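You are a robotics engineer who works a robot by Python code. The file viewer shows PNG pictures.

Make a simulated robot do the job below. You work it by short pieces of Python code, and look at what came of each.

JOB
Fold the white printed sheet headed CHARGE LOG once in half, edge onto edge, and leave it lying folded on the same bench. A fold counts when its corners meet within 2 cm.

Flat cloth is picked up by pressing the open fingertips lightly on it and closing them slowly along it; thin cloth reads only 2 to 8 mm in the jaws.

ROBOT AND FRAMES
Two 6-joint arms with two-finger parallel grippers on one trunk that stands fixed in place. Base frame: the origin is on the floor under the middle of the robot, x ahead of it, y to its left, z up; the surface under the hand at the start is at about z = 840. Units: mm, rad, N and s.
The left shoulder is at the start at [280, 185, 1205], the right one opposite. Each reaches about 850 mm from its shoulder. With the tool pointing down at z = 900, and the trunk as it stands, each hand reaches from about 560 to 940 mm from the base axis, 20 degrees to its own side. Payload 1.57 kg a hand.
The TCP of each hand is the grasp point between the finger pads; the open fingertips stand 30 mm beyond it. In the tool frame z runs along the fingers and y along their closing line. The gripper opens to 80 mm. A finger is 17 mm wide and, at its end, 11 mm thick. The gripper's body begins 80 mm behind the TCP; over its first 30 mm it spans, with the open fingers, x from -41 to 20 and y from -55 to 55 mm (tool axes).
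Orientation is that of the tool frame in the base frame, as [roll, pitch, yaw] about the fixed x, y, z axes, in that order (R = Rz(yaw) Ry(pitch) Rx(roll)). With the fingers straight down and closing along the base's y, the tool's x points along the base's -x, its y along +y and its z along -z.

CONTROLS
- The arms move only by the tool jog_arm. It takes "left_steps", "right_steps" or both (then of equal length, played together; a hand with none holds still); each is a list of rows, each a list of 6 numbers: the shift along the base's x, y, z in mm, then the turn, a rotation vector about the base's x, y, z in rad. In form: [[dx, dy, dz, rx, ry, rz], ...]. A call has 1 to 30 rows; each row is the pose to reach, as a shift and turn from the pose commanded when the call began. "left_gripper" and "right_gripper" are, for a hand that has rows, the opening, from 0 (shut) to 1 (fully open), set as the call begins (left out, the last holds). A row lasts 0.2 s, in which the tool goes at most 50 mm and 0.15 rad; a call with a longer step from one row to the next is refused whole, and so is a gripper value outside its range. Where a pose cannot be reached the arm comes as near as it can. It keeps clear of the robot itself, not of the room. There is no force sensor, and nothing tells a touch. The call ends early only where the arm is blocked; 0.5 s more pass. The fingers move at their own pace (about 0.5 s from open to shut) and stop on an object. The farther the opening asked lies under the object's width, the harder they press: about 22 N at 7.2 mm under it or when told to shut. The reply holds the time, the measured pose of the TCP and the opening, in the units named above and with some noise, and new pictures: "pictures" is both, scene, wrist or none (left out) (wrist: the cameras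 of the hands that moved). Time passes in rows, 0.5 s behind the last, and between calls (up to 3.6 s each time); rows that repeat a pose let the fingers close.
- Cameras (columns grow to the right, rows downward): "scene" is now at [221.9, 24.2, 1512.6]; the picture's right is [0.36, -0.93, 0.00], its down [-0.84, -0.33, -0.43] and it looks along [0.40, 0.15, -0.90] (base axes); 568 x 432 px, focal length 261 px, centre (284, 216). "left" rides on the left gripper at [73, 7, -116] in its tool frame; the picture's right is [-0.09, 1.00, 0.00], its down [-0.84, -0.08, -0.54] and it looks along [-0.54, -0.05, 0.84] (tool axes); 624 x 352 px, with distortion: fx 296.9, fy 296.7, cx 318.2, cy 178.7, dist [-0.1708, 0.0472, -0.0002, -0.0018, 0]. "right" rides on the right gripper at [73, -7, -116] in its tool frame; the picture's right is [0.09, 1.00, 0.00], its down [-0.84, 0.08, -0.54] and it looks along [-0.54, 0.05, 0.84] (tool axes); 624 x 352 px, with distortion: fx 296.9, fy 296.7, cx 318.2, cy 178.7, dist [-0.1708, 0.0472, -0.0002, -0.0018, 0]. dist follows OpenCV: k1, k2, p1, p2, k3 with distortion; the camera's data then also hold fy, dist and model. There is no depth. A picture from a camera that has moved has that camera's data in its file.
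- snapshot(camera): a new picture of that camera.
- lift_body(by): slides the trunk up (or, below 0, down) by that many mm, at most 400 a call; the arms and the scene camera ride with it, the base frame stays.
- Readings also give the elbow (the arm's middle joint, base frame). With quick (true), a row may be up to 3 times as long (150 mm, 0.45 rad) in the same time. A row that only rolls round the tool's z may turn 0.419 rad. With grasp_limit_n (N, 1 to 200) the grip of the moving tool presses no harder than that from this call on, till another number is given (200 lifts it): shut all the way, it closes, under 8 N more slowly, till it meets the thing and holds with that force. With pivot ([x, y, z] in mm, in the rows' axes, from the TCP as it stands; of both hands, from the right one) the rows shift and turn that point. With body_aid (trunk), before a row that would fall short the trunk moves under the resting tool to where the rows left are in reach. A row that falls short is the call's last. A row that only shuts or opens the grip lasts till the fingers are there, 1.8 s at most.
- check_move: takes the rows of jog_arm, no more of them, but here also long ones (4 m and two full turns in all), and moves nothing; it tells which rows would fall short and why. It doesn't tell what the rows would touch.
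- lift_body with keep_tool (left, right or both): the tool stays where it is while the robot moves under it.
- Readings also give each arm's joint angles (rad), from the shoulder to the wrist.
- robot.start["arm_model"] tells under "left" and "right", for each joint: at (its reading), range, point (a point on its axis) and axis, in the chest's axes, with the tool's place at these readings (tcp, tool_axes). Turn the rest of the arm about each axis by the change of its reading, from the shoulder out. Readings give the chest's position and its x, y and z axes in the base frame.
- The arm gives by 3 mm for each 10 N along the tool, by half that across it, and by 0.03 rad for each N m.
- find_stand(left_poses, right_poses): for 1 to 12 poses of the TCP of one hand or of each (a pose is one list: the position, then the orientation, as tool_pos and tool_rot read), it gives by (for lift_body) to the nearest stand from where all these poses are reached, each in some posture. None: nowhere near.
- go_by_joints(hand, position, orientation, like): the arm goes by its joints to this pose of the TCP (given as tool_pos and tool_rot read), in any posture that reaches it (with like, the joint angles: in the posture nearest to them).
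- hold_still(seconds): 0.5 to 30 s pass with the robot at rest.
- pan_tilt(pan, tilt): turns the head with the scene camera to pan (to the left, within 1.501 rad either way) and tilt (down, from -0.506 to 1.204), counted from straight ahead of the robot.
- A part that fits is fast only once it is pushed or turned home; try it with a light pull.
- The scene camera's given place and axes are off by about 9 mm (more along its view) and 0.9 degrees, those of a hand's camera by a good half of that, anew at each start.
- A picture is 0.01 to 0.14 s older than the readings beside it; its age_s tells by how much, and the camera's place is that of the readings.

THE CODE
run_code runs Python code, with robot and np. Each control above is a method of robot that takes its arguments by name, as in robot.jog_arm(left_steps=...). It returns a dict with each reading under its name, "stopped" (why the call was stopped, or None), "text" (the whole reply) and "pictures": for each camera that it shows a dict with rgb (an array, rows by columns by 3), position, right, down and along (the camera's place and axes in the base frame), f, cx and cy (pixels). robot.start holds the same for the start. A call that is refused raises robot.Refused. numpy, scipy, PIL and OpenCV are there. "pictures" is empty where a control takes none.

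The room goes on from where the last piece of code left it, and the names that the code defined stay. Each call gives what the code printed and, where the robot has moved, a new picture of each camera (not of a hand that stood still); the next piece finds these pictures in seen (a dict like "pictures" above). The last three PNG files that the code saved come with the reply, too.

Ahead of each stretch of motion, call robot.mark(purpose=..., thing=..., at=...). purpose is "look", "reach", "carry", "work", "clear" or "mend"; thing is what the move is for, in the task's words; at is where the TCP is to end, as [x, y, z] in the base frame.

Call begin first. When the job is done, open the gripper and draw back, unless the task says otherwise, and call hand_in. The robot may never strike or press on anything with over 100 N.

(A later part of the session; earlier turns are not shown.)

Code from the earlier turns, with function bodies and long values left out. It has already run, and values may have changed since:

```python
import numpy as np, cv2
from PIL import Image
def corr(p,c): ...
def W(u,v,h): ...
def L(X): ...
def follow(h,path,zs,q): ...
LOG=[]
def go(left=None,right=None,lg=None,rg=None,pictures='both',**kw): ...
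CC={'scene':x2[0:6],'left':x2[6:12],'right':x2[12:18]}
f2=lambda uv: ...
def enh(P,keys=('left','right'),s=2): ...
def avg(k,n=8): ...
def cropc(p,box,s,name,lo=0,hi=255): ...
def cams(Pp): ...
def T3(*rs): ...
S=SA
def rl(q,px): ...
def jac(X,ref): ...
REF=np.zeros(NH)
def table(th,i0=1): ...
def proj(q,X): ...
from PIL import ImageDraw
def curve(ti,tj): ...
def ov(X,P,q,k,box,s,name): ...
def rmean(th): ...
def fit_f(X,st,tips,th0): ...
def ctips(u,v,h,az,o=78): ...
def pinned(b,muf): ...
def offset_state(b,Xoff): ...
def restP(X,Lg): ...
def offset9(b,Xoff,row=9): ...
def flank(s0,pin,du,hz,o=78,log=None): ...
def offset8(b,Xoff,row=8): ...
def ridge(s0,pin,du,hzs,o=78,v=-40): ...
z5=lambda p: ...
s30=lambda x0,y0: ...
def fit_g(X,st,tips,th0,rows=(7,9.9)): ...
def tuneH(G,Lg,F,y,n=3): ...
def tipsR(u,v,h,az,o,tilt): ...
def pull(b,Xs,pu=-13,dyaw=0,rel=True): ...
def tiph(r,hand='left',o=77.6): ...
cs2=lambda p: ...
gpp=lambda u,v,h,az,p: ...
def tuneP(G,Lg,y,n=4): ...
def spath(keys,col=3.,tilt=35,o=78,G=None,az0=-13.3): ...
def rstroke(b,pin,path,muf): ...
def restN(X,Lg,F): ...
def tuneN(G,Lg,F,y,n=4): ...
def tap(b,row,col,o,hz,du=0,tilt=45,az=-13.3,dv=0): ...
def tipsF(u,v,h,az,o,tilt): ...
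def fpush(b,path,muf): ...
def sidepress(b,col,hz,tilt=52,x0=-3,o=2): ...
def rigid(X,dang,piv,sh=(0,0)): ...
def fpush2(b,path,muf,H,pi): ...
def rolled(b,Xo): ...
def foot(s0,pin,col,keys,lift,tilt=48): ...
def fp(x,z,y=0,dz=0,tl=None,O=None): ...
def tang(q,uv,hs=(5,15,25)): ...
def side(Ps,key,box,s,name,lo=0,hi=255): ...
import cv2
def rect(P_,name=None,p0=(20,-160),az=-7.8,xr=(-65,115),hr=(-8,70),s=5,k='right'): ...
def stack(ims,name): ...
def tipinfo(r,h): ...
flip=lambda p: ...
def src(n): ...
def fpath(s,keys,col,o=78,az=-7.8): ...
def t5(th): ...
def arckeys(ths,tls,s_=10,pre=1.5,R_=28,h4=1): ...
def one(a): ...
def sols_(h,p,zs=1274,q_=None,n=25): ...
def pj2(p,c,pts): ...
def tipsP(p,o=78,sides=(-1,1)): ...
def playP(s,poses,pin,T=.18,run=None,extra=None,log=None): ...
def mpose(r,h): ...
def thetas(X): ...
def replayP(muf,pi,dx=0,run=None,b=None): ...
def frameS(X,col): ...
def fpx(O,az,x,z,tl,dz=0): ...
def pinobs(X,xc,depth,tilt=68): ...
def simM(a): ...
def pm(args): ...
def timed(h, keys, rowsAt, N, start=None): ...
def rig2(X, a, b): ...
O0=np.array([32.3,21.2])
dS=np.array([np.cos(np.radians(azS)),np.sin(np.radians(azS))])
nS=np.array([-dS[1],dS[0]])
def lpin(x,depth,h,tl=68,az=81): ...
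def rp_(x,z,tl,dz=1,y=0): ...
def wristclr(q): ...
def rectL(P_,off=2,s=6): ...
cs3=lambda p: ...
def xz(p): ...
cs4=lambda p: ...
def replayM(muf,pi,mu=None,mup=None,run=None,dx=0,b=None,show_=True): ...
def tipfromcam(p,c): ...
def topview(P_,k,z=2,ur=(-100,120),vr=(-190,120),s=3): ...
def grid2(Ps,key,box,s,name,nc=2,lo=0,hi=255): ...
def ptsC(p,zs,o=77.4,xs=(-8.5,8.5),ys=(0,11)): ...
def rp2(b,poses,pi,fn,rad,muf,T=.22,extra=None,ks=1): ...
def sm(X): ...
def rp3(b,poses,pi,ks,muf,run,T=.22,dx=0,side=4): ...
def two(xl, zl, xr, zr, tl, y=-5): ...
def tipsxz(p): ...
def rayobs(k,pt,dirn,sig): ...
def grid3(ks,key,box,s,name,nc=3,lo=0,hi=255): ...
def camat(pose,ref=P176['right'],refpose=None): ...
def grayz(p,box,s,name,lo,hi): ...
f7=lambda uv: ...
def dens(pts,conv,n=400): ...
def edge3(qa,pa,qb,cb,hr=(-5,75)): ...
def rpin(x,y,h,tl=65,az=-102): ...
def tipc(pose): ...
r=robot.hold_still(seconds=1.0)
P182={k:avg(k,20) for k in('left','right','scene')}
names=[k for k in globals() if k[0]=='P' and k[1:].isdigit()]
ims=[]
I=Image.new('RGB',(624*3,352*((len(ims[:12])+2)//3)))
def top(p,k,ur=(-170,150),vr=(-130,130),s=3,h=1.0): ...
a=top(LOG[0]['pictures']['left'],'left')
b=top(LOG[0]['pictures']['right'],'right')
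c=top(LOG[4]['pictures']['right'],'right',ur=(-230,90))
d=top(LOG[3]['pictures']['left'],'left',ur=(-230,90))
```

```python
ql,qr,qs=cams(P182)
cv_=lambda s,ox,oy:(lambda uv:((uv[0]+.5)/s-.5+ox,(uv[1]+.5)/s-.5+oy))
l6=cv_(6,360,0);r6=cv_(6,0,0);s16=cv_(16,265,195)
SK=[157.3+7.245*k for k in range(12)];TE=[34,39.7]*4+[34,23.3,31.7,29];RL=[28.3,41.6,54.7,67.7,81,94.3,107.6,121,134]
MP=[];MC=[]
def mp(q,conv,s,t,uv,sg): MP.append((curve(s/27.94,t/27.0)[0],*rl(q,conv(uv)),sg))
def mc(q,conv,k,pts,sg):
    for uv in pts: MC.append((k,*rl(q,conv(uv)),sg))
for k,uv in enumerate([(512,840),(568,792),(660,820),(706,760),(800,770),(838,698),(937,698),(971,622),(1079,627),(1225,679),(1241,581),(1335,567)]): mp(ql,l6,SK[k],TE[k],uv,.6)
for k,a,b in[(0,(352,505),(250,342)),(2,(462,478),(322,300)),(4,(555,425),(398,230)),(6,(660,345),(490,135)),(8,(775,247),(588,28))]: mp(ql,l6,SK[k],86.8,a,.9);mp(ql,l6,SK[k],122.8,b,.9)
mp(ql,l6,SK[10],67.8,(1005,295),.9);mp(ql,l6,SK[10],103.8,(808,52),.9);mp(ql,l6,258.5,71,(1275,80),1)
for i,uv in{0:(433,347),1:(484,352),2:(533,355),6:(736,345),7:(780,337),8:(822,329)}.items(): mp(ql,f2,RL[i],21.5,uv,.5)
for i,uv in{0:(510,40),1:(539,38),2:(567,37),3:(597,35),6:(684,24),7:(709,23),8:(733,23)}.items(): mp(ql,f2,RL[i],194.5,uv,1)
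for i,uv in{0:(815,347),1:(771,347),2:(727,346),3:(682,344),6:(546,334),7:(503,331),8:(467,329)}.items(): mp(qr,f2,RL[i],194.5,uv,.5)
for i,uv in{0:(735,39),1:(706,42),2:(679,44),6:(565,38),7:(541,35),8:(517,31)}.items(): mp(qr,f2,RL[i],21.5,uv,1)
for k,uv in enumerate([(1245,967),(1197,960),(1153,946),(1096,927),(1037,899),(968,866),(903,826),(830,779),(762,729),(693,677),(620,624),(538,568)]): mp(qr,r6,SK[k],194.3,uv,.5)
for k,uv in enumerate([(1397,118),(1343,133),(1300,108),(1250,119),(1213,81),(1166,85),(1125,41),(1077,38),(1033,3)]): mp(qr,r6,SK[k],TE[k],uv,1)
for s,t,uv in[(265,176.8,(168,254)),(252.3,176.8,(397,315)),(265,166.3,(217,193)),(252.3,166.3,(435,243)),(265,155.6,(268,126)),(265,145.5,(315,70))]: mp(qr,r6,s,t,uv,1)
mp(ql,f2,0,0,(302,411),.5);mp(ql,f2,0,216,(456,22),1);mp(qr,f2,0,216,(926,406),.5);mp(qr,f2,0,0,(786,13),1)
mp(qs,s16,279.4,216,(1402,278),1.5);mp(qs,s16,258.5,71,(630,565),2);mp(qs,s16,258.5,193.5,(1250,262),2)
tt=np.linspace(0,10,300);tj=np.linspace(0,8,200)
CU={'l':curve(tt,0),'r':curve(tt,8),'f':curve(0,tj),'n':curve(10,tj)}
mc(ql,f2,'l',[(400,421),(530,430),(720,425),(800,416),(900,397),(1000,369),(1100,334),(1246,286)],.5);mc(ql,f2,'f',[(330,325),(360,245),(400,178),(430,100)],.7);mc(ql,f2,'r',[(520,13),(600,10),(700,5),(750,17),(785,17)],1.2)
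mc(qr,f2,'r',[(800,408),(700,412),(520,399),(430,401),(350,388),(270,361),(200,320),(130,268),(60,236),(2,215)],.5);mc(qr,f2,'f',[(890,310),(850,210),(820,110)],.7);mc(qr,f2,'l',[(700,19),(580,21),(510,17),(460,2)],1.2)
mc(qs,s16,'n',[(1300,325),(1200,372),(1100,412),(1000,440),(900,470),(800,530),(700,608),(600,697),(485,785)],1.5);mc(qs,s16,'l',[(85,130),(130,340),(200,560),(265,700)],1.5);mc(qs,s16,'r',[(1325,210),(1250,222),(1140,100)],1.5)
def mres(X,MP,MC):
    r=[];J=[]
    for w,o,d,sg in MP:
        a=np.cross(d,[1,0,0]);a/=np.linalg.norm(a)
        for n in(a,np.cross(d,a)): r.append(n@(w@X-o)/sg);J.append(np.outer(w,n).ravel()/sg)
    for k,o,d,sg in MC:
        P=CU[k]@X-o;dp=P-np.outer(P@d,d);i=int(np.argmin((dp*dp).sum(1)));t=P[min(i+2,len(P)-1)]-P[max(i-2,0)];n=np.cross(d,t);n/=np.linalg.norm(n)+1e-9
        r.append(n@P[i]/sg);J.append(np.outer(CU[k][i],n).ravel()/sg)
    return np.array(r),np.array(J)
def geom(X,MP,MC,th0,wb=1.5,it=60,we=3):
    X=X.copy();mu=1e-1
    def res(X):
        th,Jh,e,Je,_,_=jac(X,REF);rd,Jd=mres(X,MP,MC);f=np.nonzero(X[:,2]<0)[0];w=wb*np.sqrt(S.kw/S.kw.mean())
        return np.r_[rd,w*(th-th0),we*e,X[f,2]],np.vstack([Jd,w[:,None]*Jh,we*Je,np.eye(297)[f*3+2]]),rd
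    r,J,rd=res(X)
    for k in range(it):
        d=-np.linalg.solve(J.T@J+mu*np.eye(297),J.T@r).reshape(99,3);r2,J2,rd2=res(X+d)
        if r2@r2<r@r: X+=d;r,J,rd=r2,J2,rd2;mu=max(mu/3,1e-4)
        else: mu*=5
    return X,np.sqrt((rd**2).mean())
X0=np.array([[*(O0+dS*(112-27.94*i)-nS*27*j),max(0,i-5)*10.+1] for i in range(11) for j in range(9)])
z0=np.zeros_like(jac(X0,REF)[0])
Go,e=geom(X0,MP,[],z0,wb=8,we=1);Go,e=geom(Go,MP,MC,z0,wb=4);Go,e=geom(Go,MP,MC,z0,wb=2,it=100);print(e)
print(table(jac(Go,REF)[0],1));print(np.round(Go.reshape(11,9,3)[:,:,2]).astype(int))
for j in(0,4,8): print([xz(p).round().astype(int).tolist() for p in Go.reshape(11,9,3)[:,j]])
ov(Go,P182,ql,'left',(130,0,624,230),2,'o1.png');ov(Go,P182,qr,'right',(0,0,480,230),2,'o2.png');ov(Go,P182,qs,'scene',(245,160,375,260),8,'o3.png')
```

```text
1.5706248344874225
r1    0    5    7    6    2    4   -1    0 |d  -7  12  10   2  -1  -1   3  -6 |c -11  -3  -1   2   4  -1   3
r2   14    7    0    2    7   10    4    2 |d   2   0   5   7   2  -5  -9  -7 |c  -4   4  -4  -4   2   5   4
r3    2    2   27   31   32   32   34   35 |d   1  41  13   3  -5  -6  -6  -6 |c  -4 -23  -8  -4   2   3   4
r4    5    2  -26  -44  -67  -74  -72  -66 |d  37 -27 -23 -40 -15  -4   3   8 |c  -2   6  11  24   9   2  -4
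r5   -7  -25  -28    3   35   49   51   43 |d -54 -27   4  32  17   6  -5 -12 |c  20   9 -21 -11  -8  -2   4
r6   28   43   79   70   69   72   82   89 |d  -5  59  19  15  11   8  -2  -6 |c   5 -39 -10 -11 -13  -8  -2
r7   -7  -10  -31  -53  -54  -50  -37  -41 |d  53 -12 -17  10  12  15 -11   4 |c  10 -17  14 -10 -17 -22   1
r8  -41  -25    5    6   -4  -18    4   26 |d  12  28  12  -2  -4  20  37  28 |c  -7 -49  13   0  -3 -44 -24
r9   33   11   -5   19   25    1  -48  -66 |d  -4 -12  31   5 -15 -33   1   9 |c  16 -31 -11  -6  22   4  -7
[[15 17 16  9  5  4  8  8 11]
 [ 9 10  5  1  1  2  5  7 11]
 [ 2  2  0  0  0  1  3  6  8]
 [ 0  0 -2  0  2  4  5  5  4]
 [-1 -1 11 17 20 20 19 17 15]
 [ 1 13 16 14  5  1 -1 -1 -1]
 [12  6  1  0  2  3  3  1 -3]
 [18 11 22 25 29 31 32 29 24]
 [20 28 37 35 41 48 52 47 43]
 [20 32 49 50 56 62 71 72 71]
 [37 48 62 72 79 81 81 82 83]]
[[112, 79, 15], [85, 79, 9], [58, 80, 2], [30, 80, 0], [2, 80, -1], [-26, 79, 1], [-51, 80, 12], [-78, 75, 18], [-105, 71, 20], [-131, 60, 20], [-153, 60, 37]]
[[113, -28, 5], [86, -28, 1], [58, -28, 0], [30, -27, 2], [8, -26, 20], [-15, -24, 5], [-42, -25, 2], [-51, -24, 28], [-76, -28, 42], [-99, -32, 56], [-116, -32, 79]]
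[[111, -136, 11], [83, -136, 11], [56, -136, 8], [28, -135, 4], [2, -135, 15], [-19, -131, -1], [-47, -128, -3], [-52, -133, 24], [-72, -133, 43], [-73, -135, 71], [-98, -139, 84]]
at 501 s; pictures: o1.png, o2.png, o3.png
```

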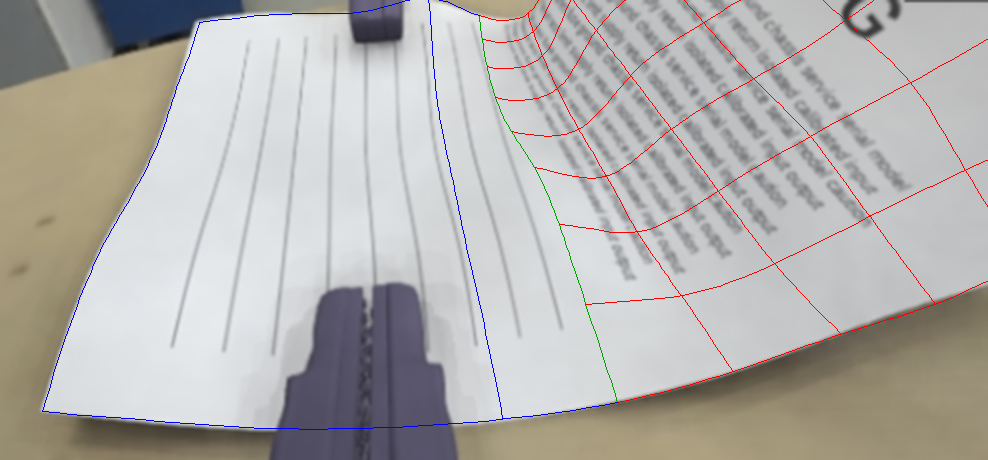

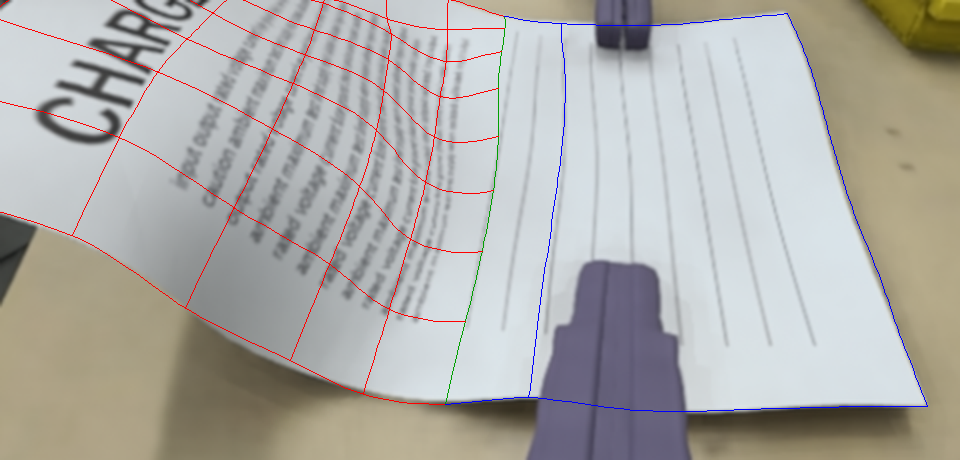

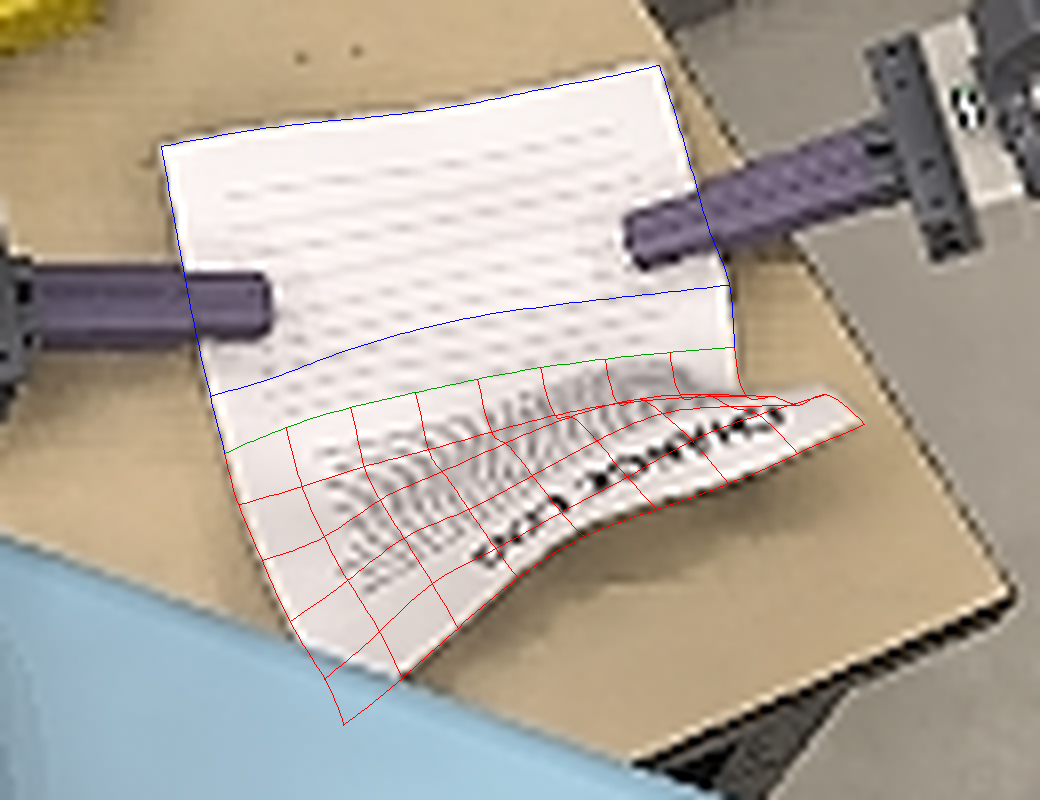

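```python
def T2(a,b):
    p,e=T3(a,b);return xz(p).tolist(),e[0]
LL={0:(433,347),1:(484,352),2:(533,355),6:(736,345),7:(780,337),8:(822,329)};RLl={0:(735,39),1:(706,42),2:(679,44),6:(565,38),7:(541,35),8:(517,31)}
for i in LL: print('L',RL[i],T2((ql,f2(LL[i])),(qr,f2(RLl[i]))))
for k,(a,b) in enumerate(zip([(512,840),(568,792),(660,820),(706,760),(800,770),(838,698),(937,698),(971,622),(1079,627)],[(1397,118),(1343,133),(1300,108),(1250,119),(1213,81),(1166,85),(1125,41),(1077,38),(1033,3)])): print('Lt',round(SK[k]),T2((ql,l6(a)),(qr,r6(b))))
LR={0:(510,40),1:(539,38),2:(567,37),3:(597,35),6:(684,24),7:(709,23),8:(733,23)};RR={0:(815,347),1:(771,347),2:(727,346),3:(682,344),6:(546,334),7:(503,331),8:(467,329)}
for i in LR: print('R',RL[i],T2((ql,f2(LR[i])),(qr,f2(RR[i]))))
print('Rt',T2((ql,l6((138,75))),(qr,r6((1245,967)))))
cropc(P182['left'],(320,0,440,60),12,'lz.png',70,240)
rd,_=mres(Go,MP,MC);print(np.round(rd,1))
```

```text
L 28.3 ([83.7, 57.8, 9.2], 0.0)
L 41.6 ([70.7, 58.4, 6.0], 0.2)
L 54.7 ([58.3, 58.7, 3.6], 0.2)
L 107.6 ([5.7, 59.5, 2.4], 0.7)
L 121 ([-5.5, 58.8, 3.6], 0.6)
L 134 ([-16.3, 58.5, 5.2], 0.7)
Lt 157 ([-37.4, 45.3, 7.4], 0.9)
Lt 165 ([-44.3, 40.1, 7.5], 1.0)
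Lt 172 ([-51.3, 45.0, 8.6], 1.2)
Lt 179 ([-57.3, 39.2, 9.9], 1.1)
Lt 186 ([-63.2, 44.2, 13.1], 1.0)
Lt 194 ([-68.3, 38.1, 15.7], 0.9)
Lt 201 ([-74.3, 42.8, 19.8], 1.0)
Lt 208 ([-78.8, 36.9, 23.1], 1.0)
Lt 215 ([-85.6, 41.4, 26.1], 0.9)
R 28.3 ([83.7, -114.8, 8.0], 0.6)
R 41.6 ([70.6, -114.7, 7.2], 0.6)
R 54.7 ([57.9, -114.1, 6.3], 0.7)
R 67.7 ([44.7, -113.6, 6.0], 0.4)
R 107.6 ([6.2, -112.4, 7.6], 0.2)
R 121 ([-5.2, -111.8, 7.6], 0.7)
R 134 ([-15.4, -111.0, 7.1], 0.5)
Rt ([-30.0, -108.8, 6.6], 1.1)
[-0.8  2.4 -0.8  0.1 -1.2  0.5 -0.6 -0.7 -1.4  0.5 -0.2  0.4 -1.8  1.5  0.1  2.1 -0.7  2.4 -2.   2.2  0.6  2.4  0.   1.6  0.3 -0.3 -0.3  0.3 -0.4 -1.8 -0.3  2.2  2.  -1.4  2.   1.1  2.9 -1.1  2.6
 -0.7  0.5 -0.2 -0.   0.1  1.2  1.6 -0.7  0.   0.4  2.4  0.  -0.7  0.  -0.8 -0.3 -0.5  0.4 -2.1  0.3  0.9  0.4  4.3 -0.7  0.6 -0.5  0.8 -0.1  1.4 -0.1  0.9  4.3 -0.4  2.2 -0.7 -2.5 -1.5 -0.2 -0.5
 -0.4 -0.5 -0.1 -0.   0.7  0.2 -3.7 -2.4 -1.1 -4.3  3.9 -4.8 -0.  -0.4  0.4 -0.9  0.9 -0.7  1.8 -2.1  0.  -0.7 -1.5  0.3  5.9  2.9  3.9  4.4  2.   5.3  0.3  2.8 -0.6  0.3 -1.1 -2.7 -1.1 -2.9 -0.1
 -2.6  0.7 -0.7  1.1  1.2  0.9  2.1  0.7  2.  -1.3 -1.1  0.1 -2.3  0.6 -2.1  0.5 -3.   1.6 -1.3  0.1 -1.9  1.9 -0.3  0.3 -0.8  1.3  0.4 -1.1 -1.3 -0.7 -0.4 -1.7 -1.9 -0.5 -0.8 -1.  -1.9 -0.2 -1.6
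 -0.1 -0.3 -0.5  1.3  0.2 -0.8  0.2 -0.4  0.1  1.4 -0.2  1.4 -1.5  0.5 -0.8 -0.9 -1.1 -0.7 -0.1 -0.1 -0.  -2.  -0.2  1.   0.1  1.   0.9  1.1 -2.1  0.6 -0.7  0.3  0.7  0.8 -1.5 -0.7  4.2  1.2 -0.4
  1.8  0.9 -0.4 -1.2 -1.3 -1.1 -1.2 -0.   0.1  1.2  0.9  1.   1.8  2.3  0.9 -0.  -0.4  0.9  1.1  0.4 -0.4 -0.4  2.3  2.2 -0.9]
at 501 s; pictures: lz.png
```

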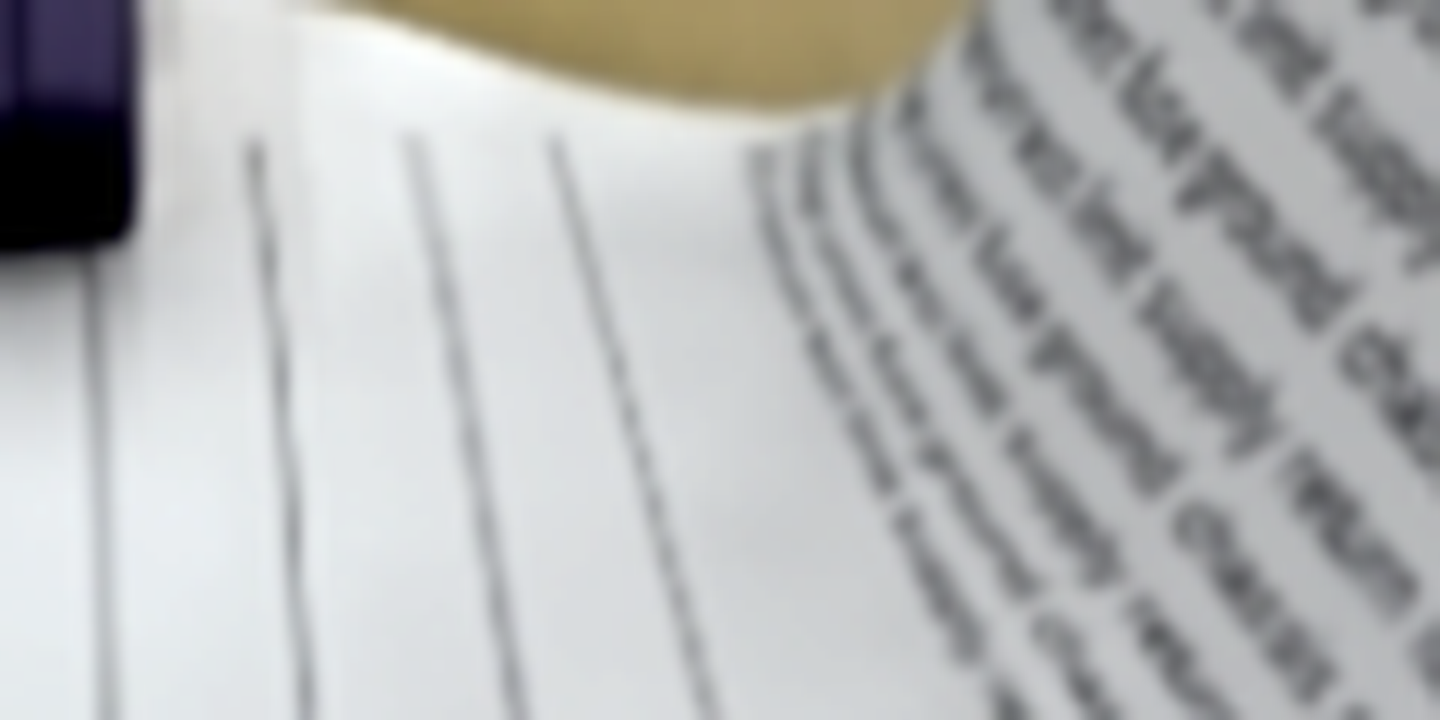

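```python
l12=cv_(12,320,0)
cb=dens([(926,406),(800,408),(700,412),(610,406),(520,399),(430,401),(350,388),(270,361),(200,320),(130,268),(60,236),(2,215)],f2,900)
pa=[f2(p) for p in[(480,18),(520,13),(570,13),(600,10)]]+[l12(p) for p in[(330,10),(450,45),(550,80),(650,105),(760,118),(860,105),(930,65),(975,0)]]
for o in edge3(ql,pa,qr,cb,hr=(-10,50)): print(o)
print('left')
cb=dens([(302,411),(400,421),(530,430),(620,430),(720,425),(800,416),(900,397),(1000,369),(1100,334),(1246,286)],f2,900)
pa=[f2(p) for p in[(760,15),(700,19),(580,21)]]+[r6(p) for p in[(1670,65),(1600,62),(1520,55),(1440,33),(1370,3)]]
for o in edge3(qr,pa,ql,cb,hr=(-10,50)): print(o)
# sub-pixel look at the edges
def edgeplot(p,box,name,s=8):
    a=p['rgb'].astype(float);b=a[...,2]/(a[...,0]+1);b=np.clip((b-.55)*255/.55,0,255).astype(np.uint8)
    im=Image.fromarray(b).crop(box);im.resize((im.width*s,im.height*s),Image.BICUBIC).save(name)
edgeplot(P182['right'],(0,95,280,215),'e1.png',6)
cropc(P182['right'],(150,0,400,215),6,'e2.png',150,235)
cropc(P182['left'],(200,0,480,220),6,'e3.png',170,240)
```

```text
[[100.7, -135.9, 11.9]]
[[81.5, -136.2, 11.4]]
[[58.2, -136.3, 8.2]]
[[44.0, -136.1, 8.0]]
[[-0.2, -133.6, 8.8]]
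[[-9.2, -132.3, 5.8]]
[[-16.9, -131.3, 2.8]]
[[-24.6, -130.1, 0.7]]
[[-33.1, -129.0, -0.4]]
[[-40.7, -128.2, 0.5]]
[[-46.0, -128.4, 3.3]]
[[-49.4, -129.5, 7.8]]
left
[[99.0, 79.4, 12.3]]
[[70.1, 80.9, 6.3]]
[[11.4, 81.1, 0.5]]
[[-0.1, 80.6, -0.1]]
[[-11.4, 79.8, 0.3]]
[[-24.2, 79.0, 1.4]]
[[-36.8, 78.9, 4.8]]
[[-47.5, 79.1, 9.5]]
at 501 s; pictures: e1.png, e2.png, e3.png
```

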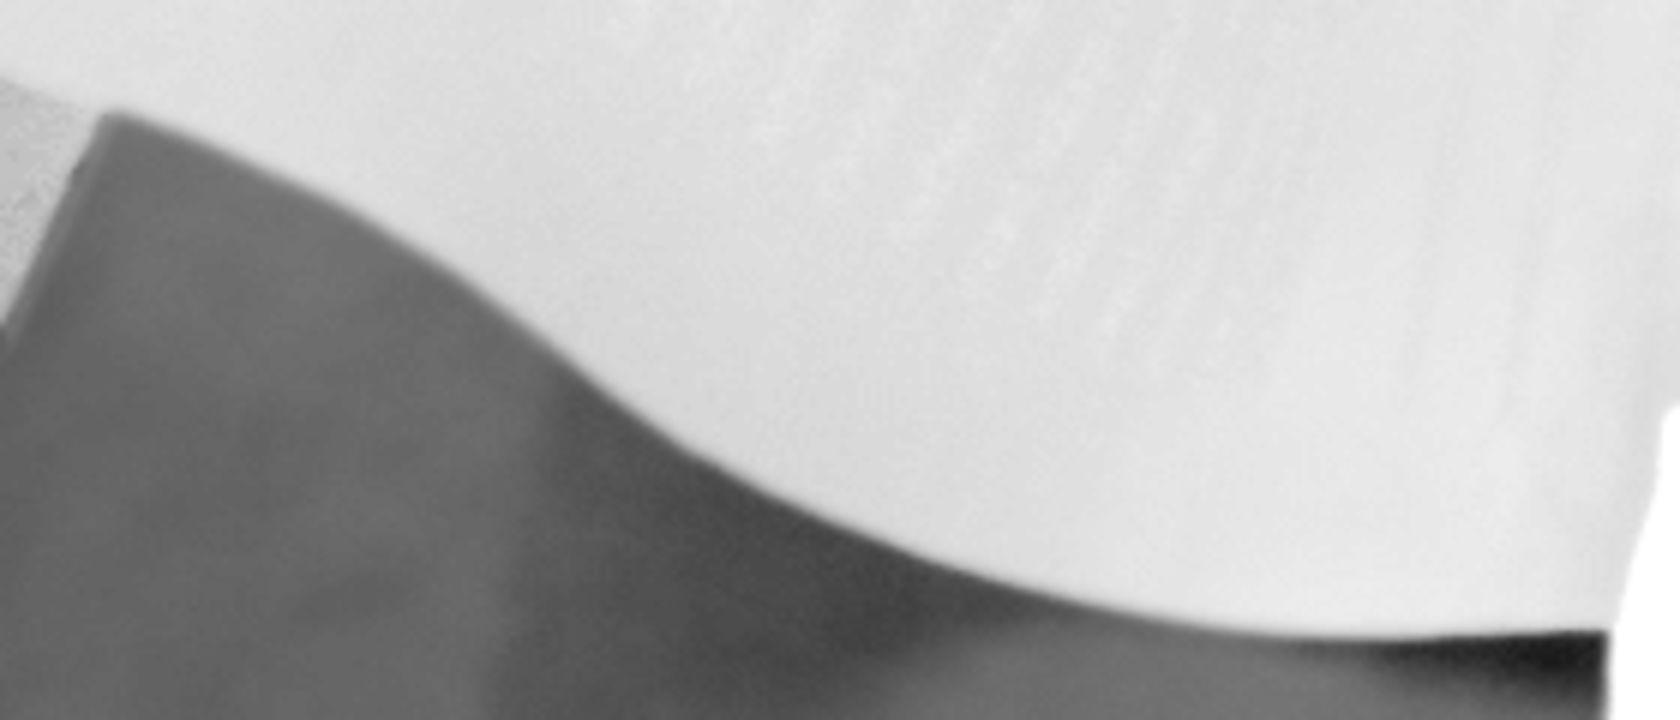

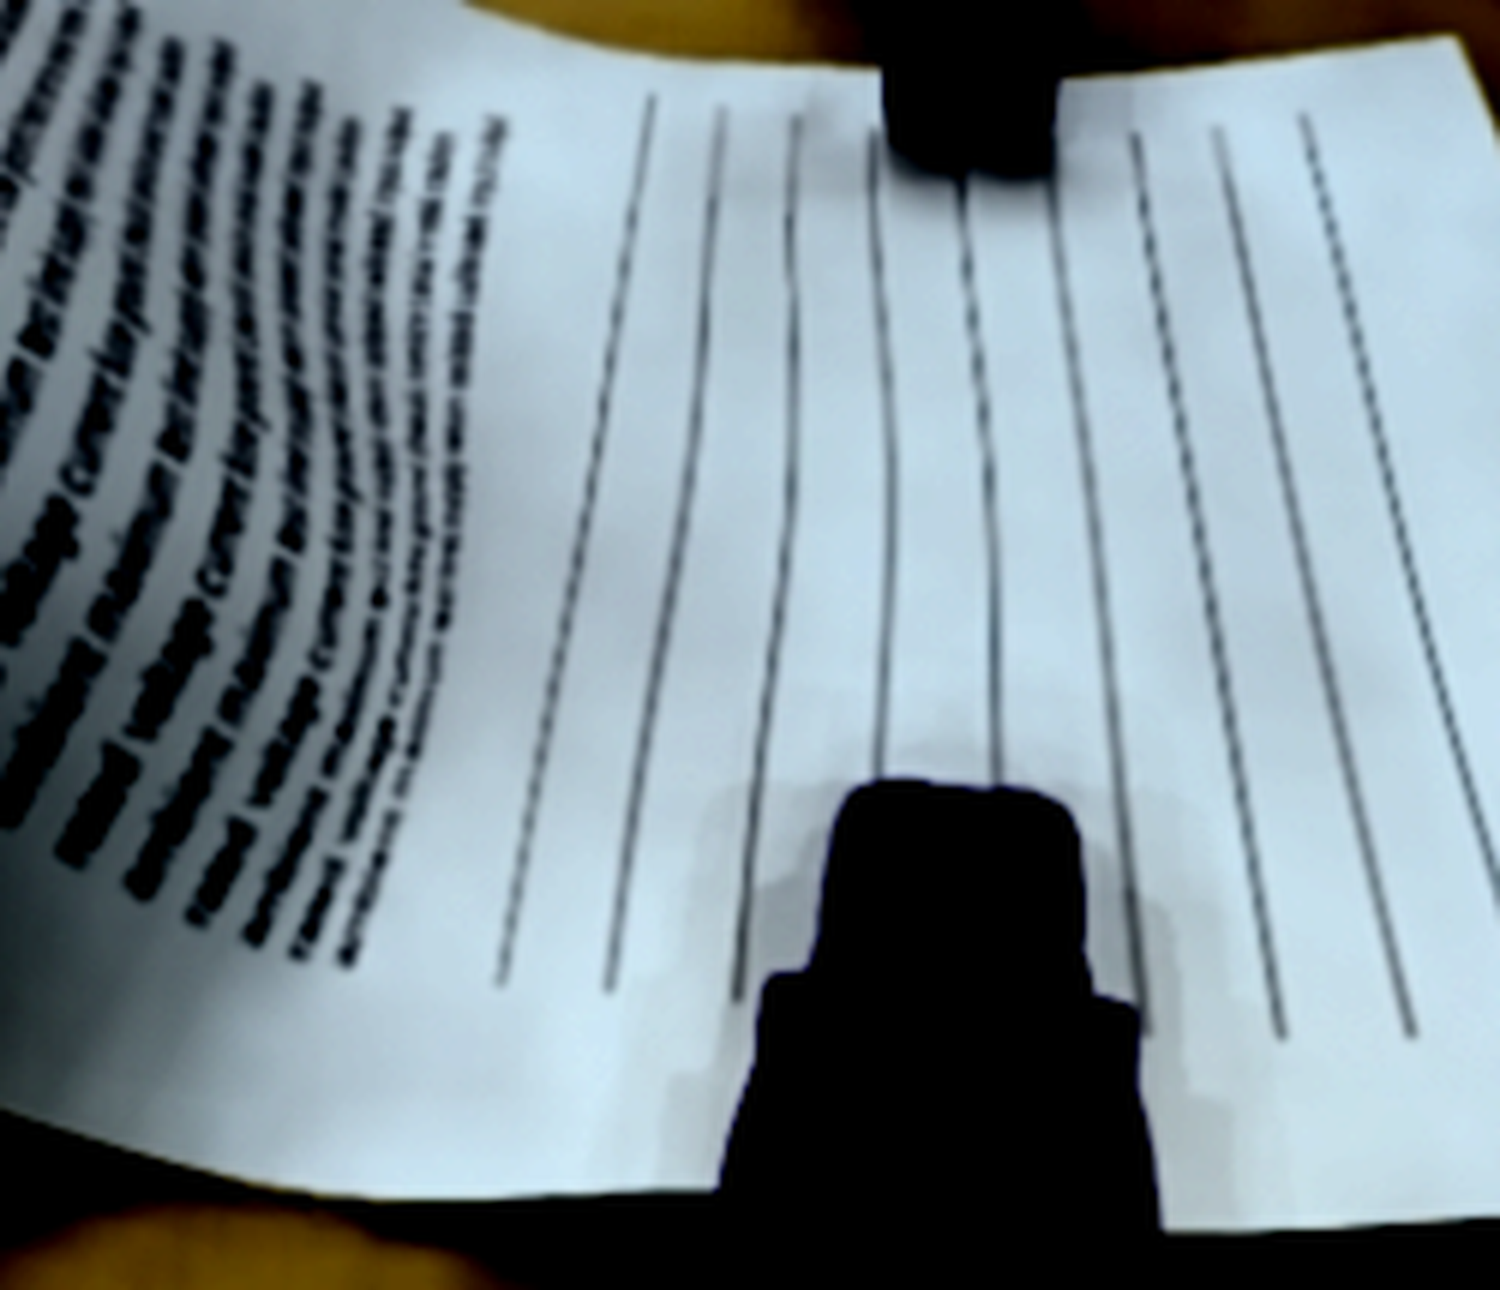

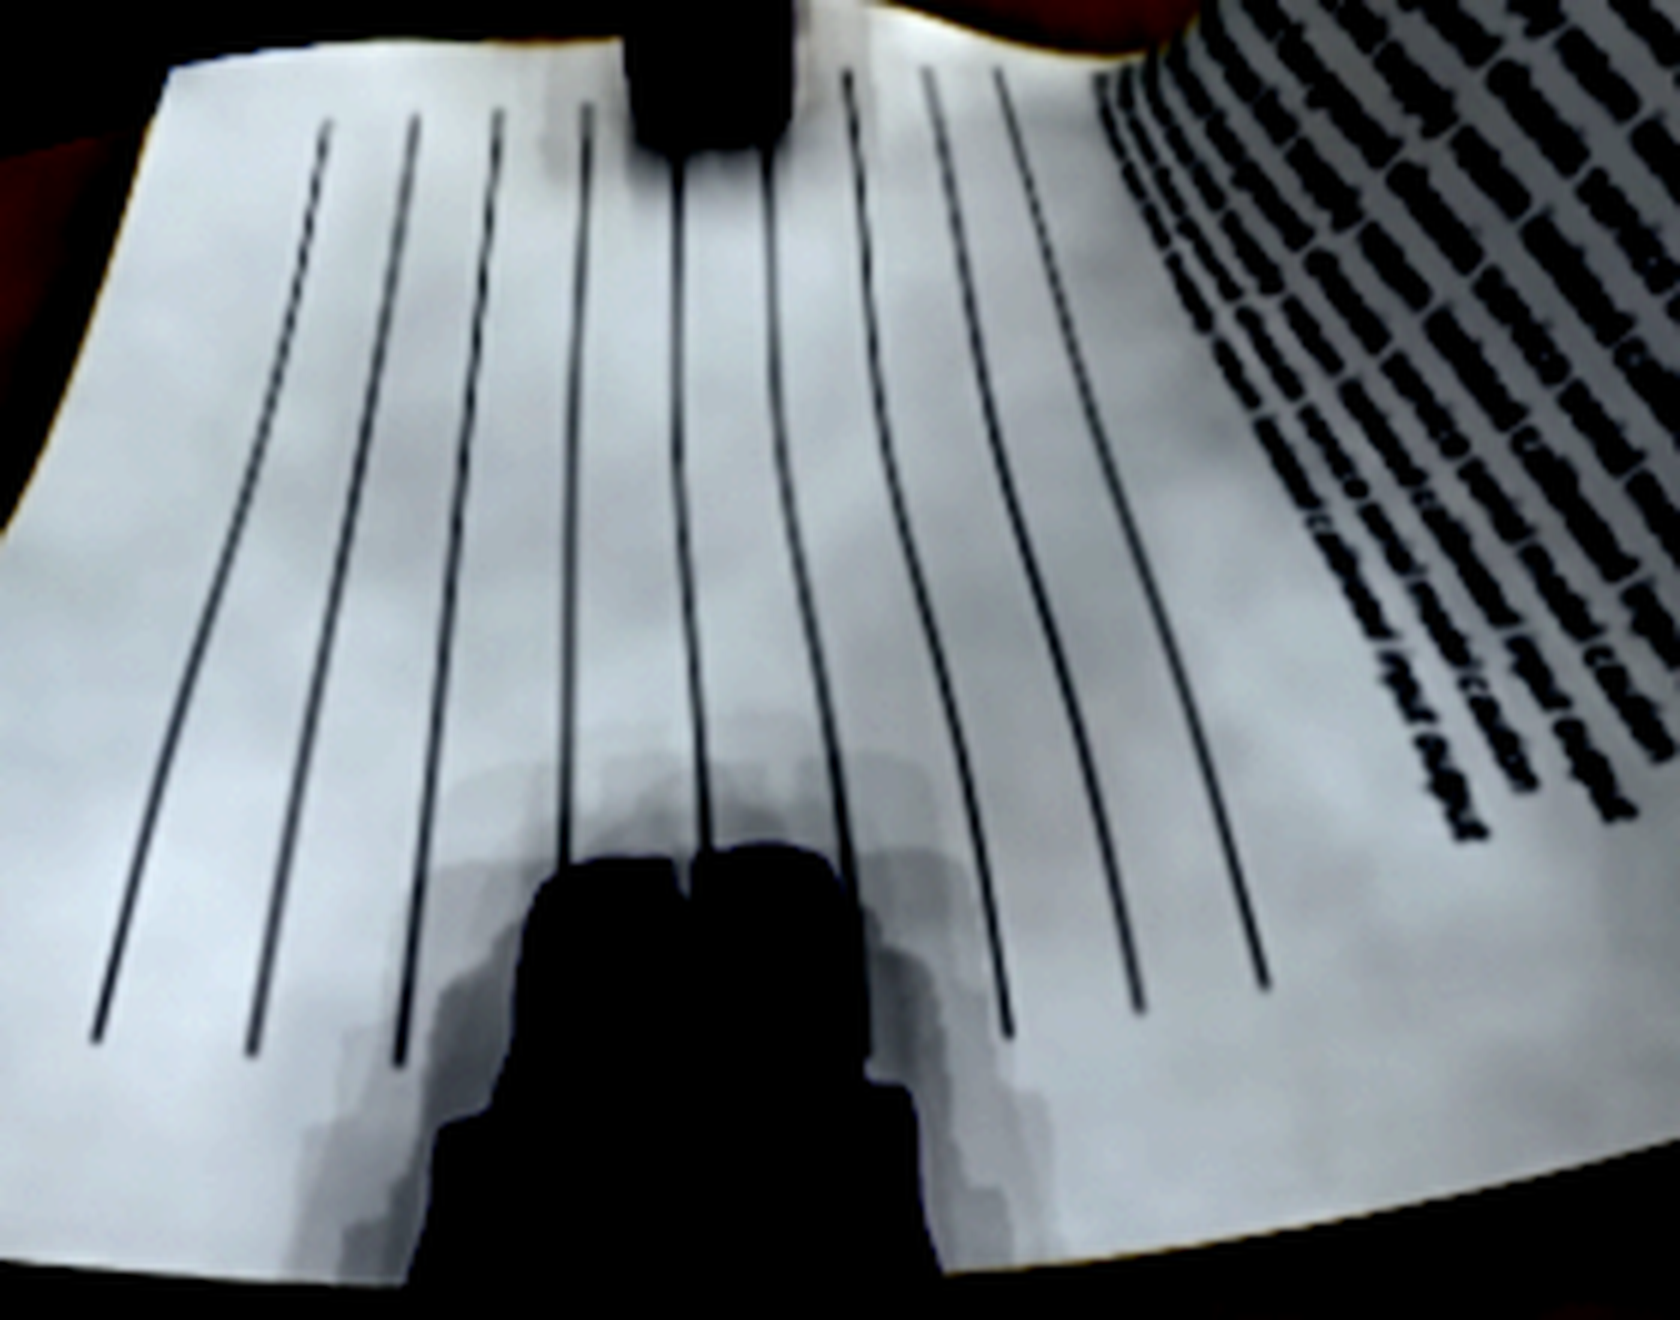

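```python
def sheet(items,name,cols=3,w=624,h=352):
    I=Image.new('RGB',(w*cols,h*((len(items)+cols-1)//cols)));d=ImageDraw.Draw(I)
    for n,(lab,a) in enumerate(items):
        I.paste(Image.fromarray(a).resize((w,h),Image.LANCZOS),(w*(n%cols),h*(n//cols)));d.rectangle([w*(n%cols),h*(n//cols),w*(n%cols)+90,h*(n//cols)+14],fill='black');d.text((w*(n%cols)+2,h*(n//cols)+2),lab,fill='yellow')
    I.save(name)
it=[(f"{i} t{LOG[i]['time']:.0f} {k}",LOG[i]['pictures'][k]['rgb']) for i in range(8,26) for k in('left','right') if k in LOG[i]['pictures']]
print(len(it));sheet(it[:9],'h1.png');sheet(it[9:],'h2.png')
```

```text
19
at 501 s; pictures: h1.png, h2.png
```

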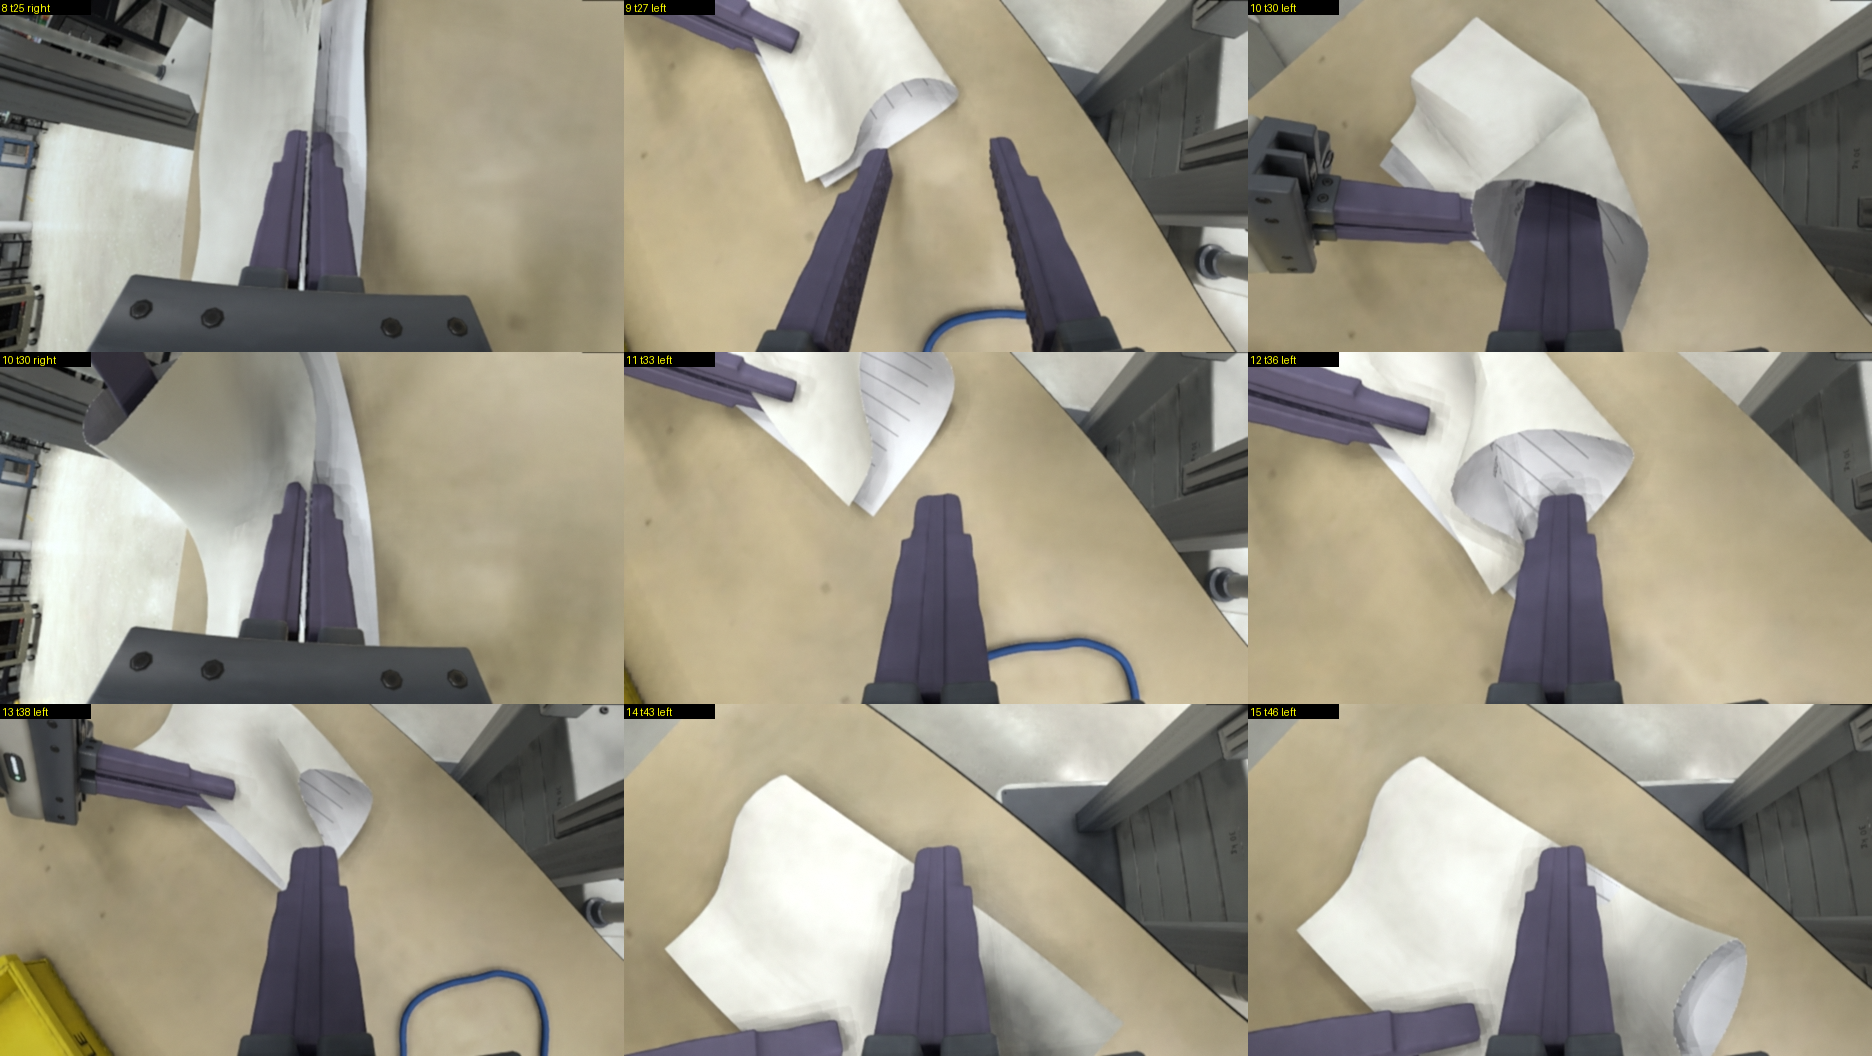

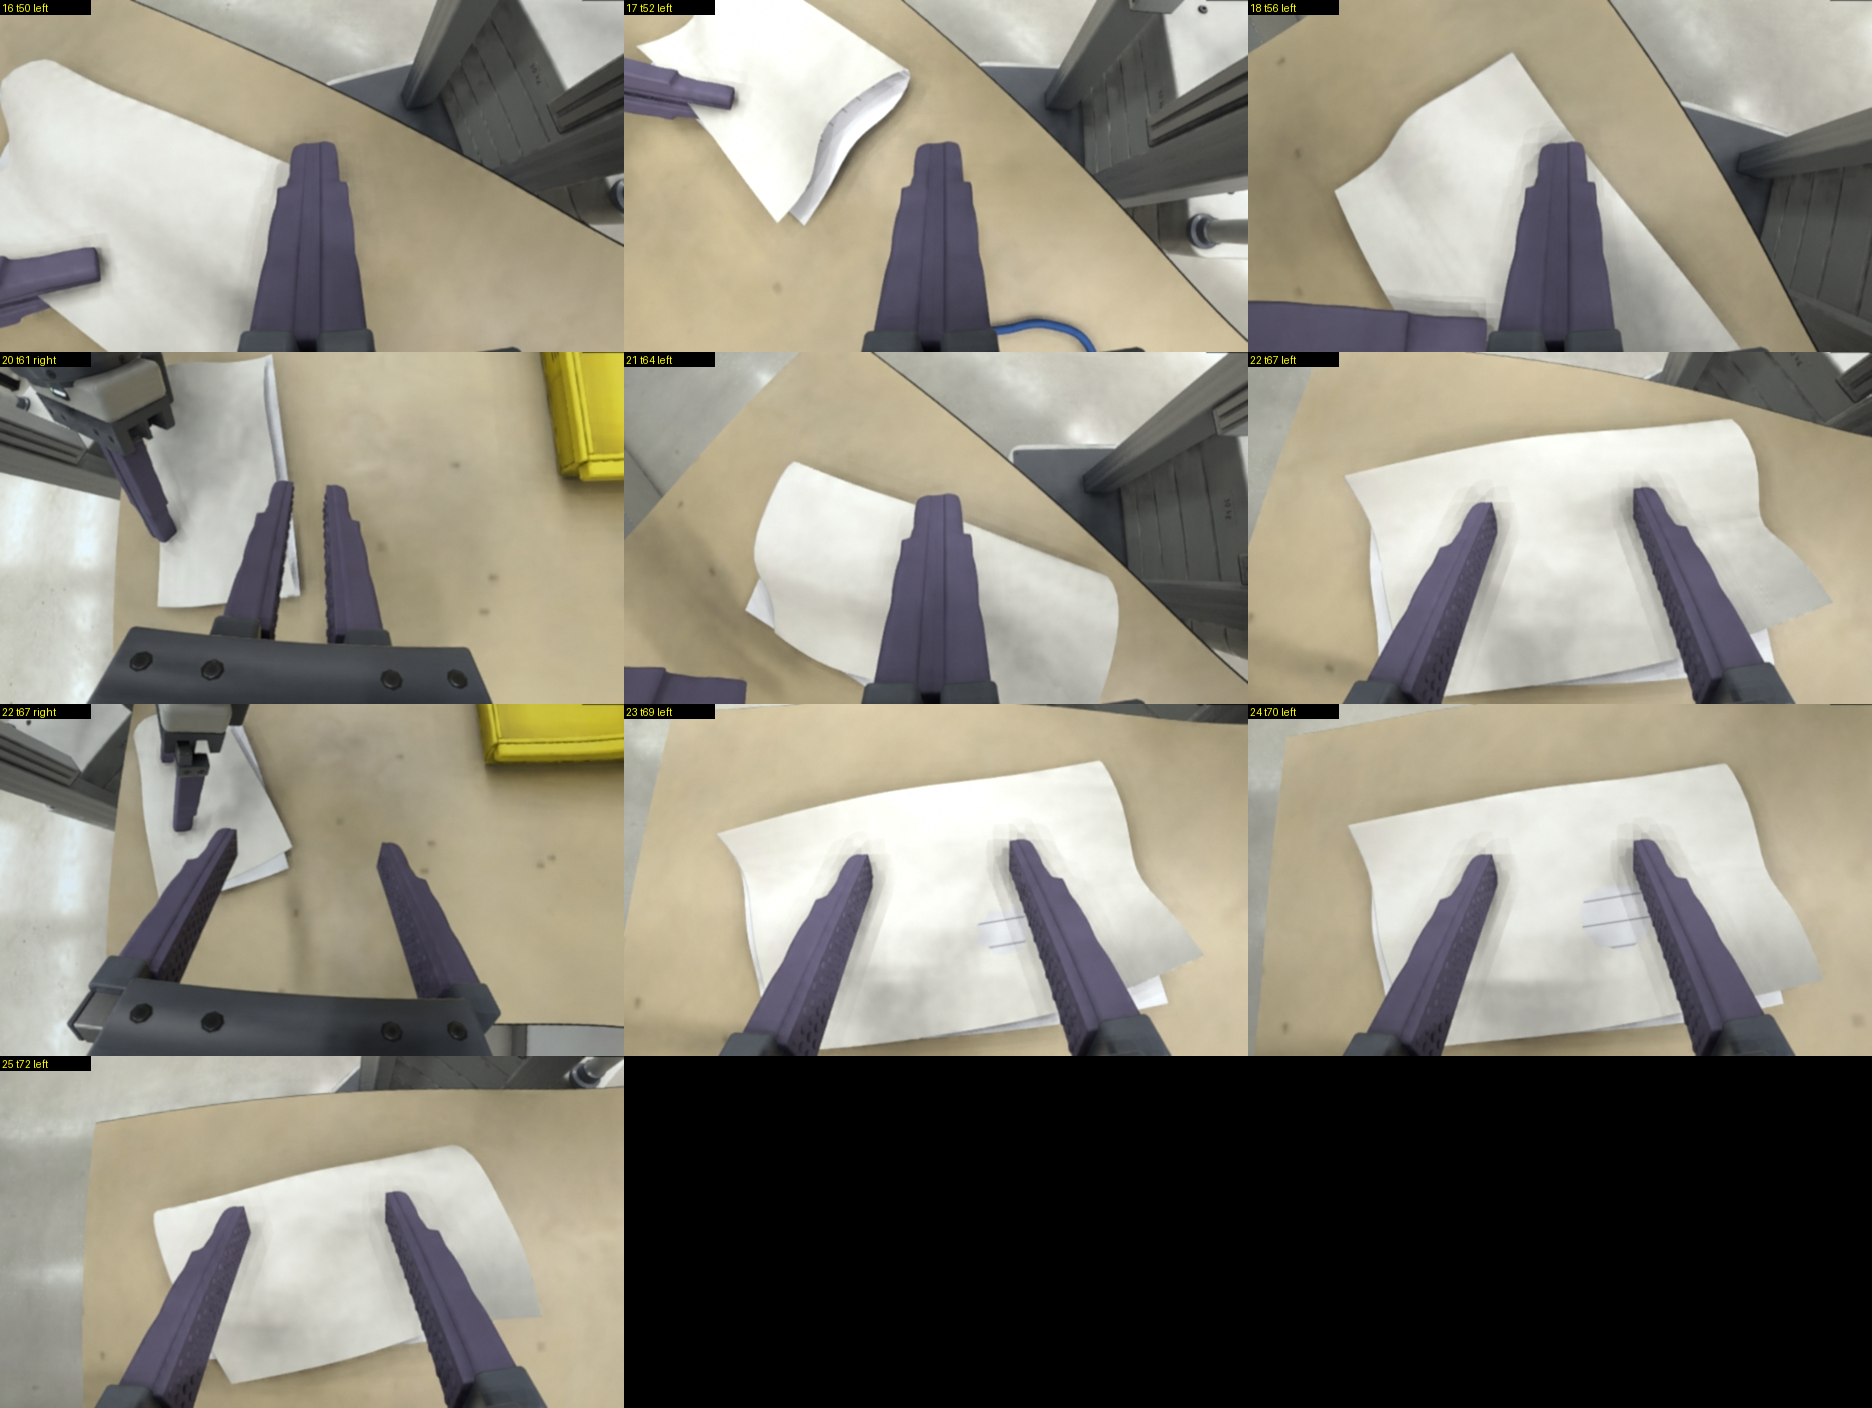

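```python
ks=[rpin(22,-93,27,66,-103),rpin(-5,-86,34,66,-101),rpin(-20,-82,31,66,-100)]
path=timed('right',ks,[3,6,9],10)
q0=np.array(r['right_joint angles']);qq=follow('right',path,1274.5,q0);print(np.round([q for q,e in qq[::3]],2),max(e for q,e in qq))
robot.mark(purpose='mend',thing='crease of the CHARGE LOG sheet',at=[float(x) for x in ks[-1][0]])
r=go(right=path,pictures=None)
if r:
    P183={k:avg(k,10) for k in('left','right','scene')}
    enh(P183);cropc(P183['scene'],(245,160,375,260),9,'scene.png')
```

```text
[[-0.06  1.74  0.    0.81  0.98  1.45  0.53]
 [-0.07  1.67  0.    0.95  0.97  1.43  0.47]
 [-0.06  1.61  0.    1.1   0.95  1.39  0.38]
 [-0.06  1.6   0.    1.13  0.94  1.38  0.36]] 2.553437954567971e-12
t 503.5 stopped None chest [279.7, -0.2, 1273.7]
left tip [ 60.88 -14.6    8.67] err [ 1.34 -0.41  2.66] rot err mrad [-10.5    5.22  -3.57] open 1.0 q [0.791, 1.602, 0.0, 1.874, 1.513, 1.154, -0.356]
right tip [ -15.03 -135.43   30.88] err [ 0.79  0.6  -0.1 ] rot err mrad [-2.24 -7.71 -4.69] open 0.0 q [-0.056, 1.599, 0.0, 1.138, 0.944, 1.374, 0.347]
at 503 s; pictures: scene, right, left.png, right.png, scene.png
```

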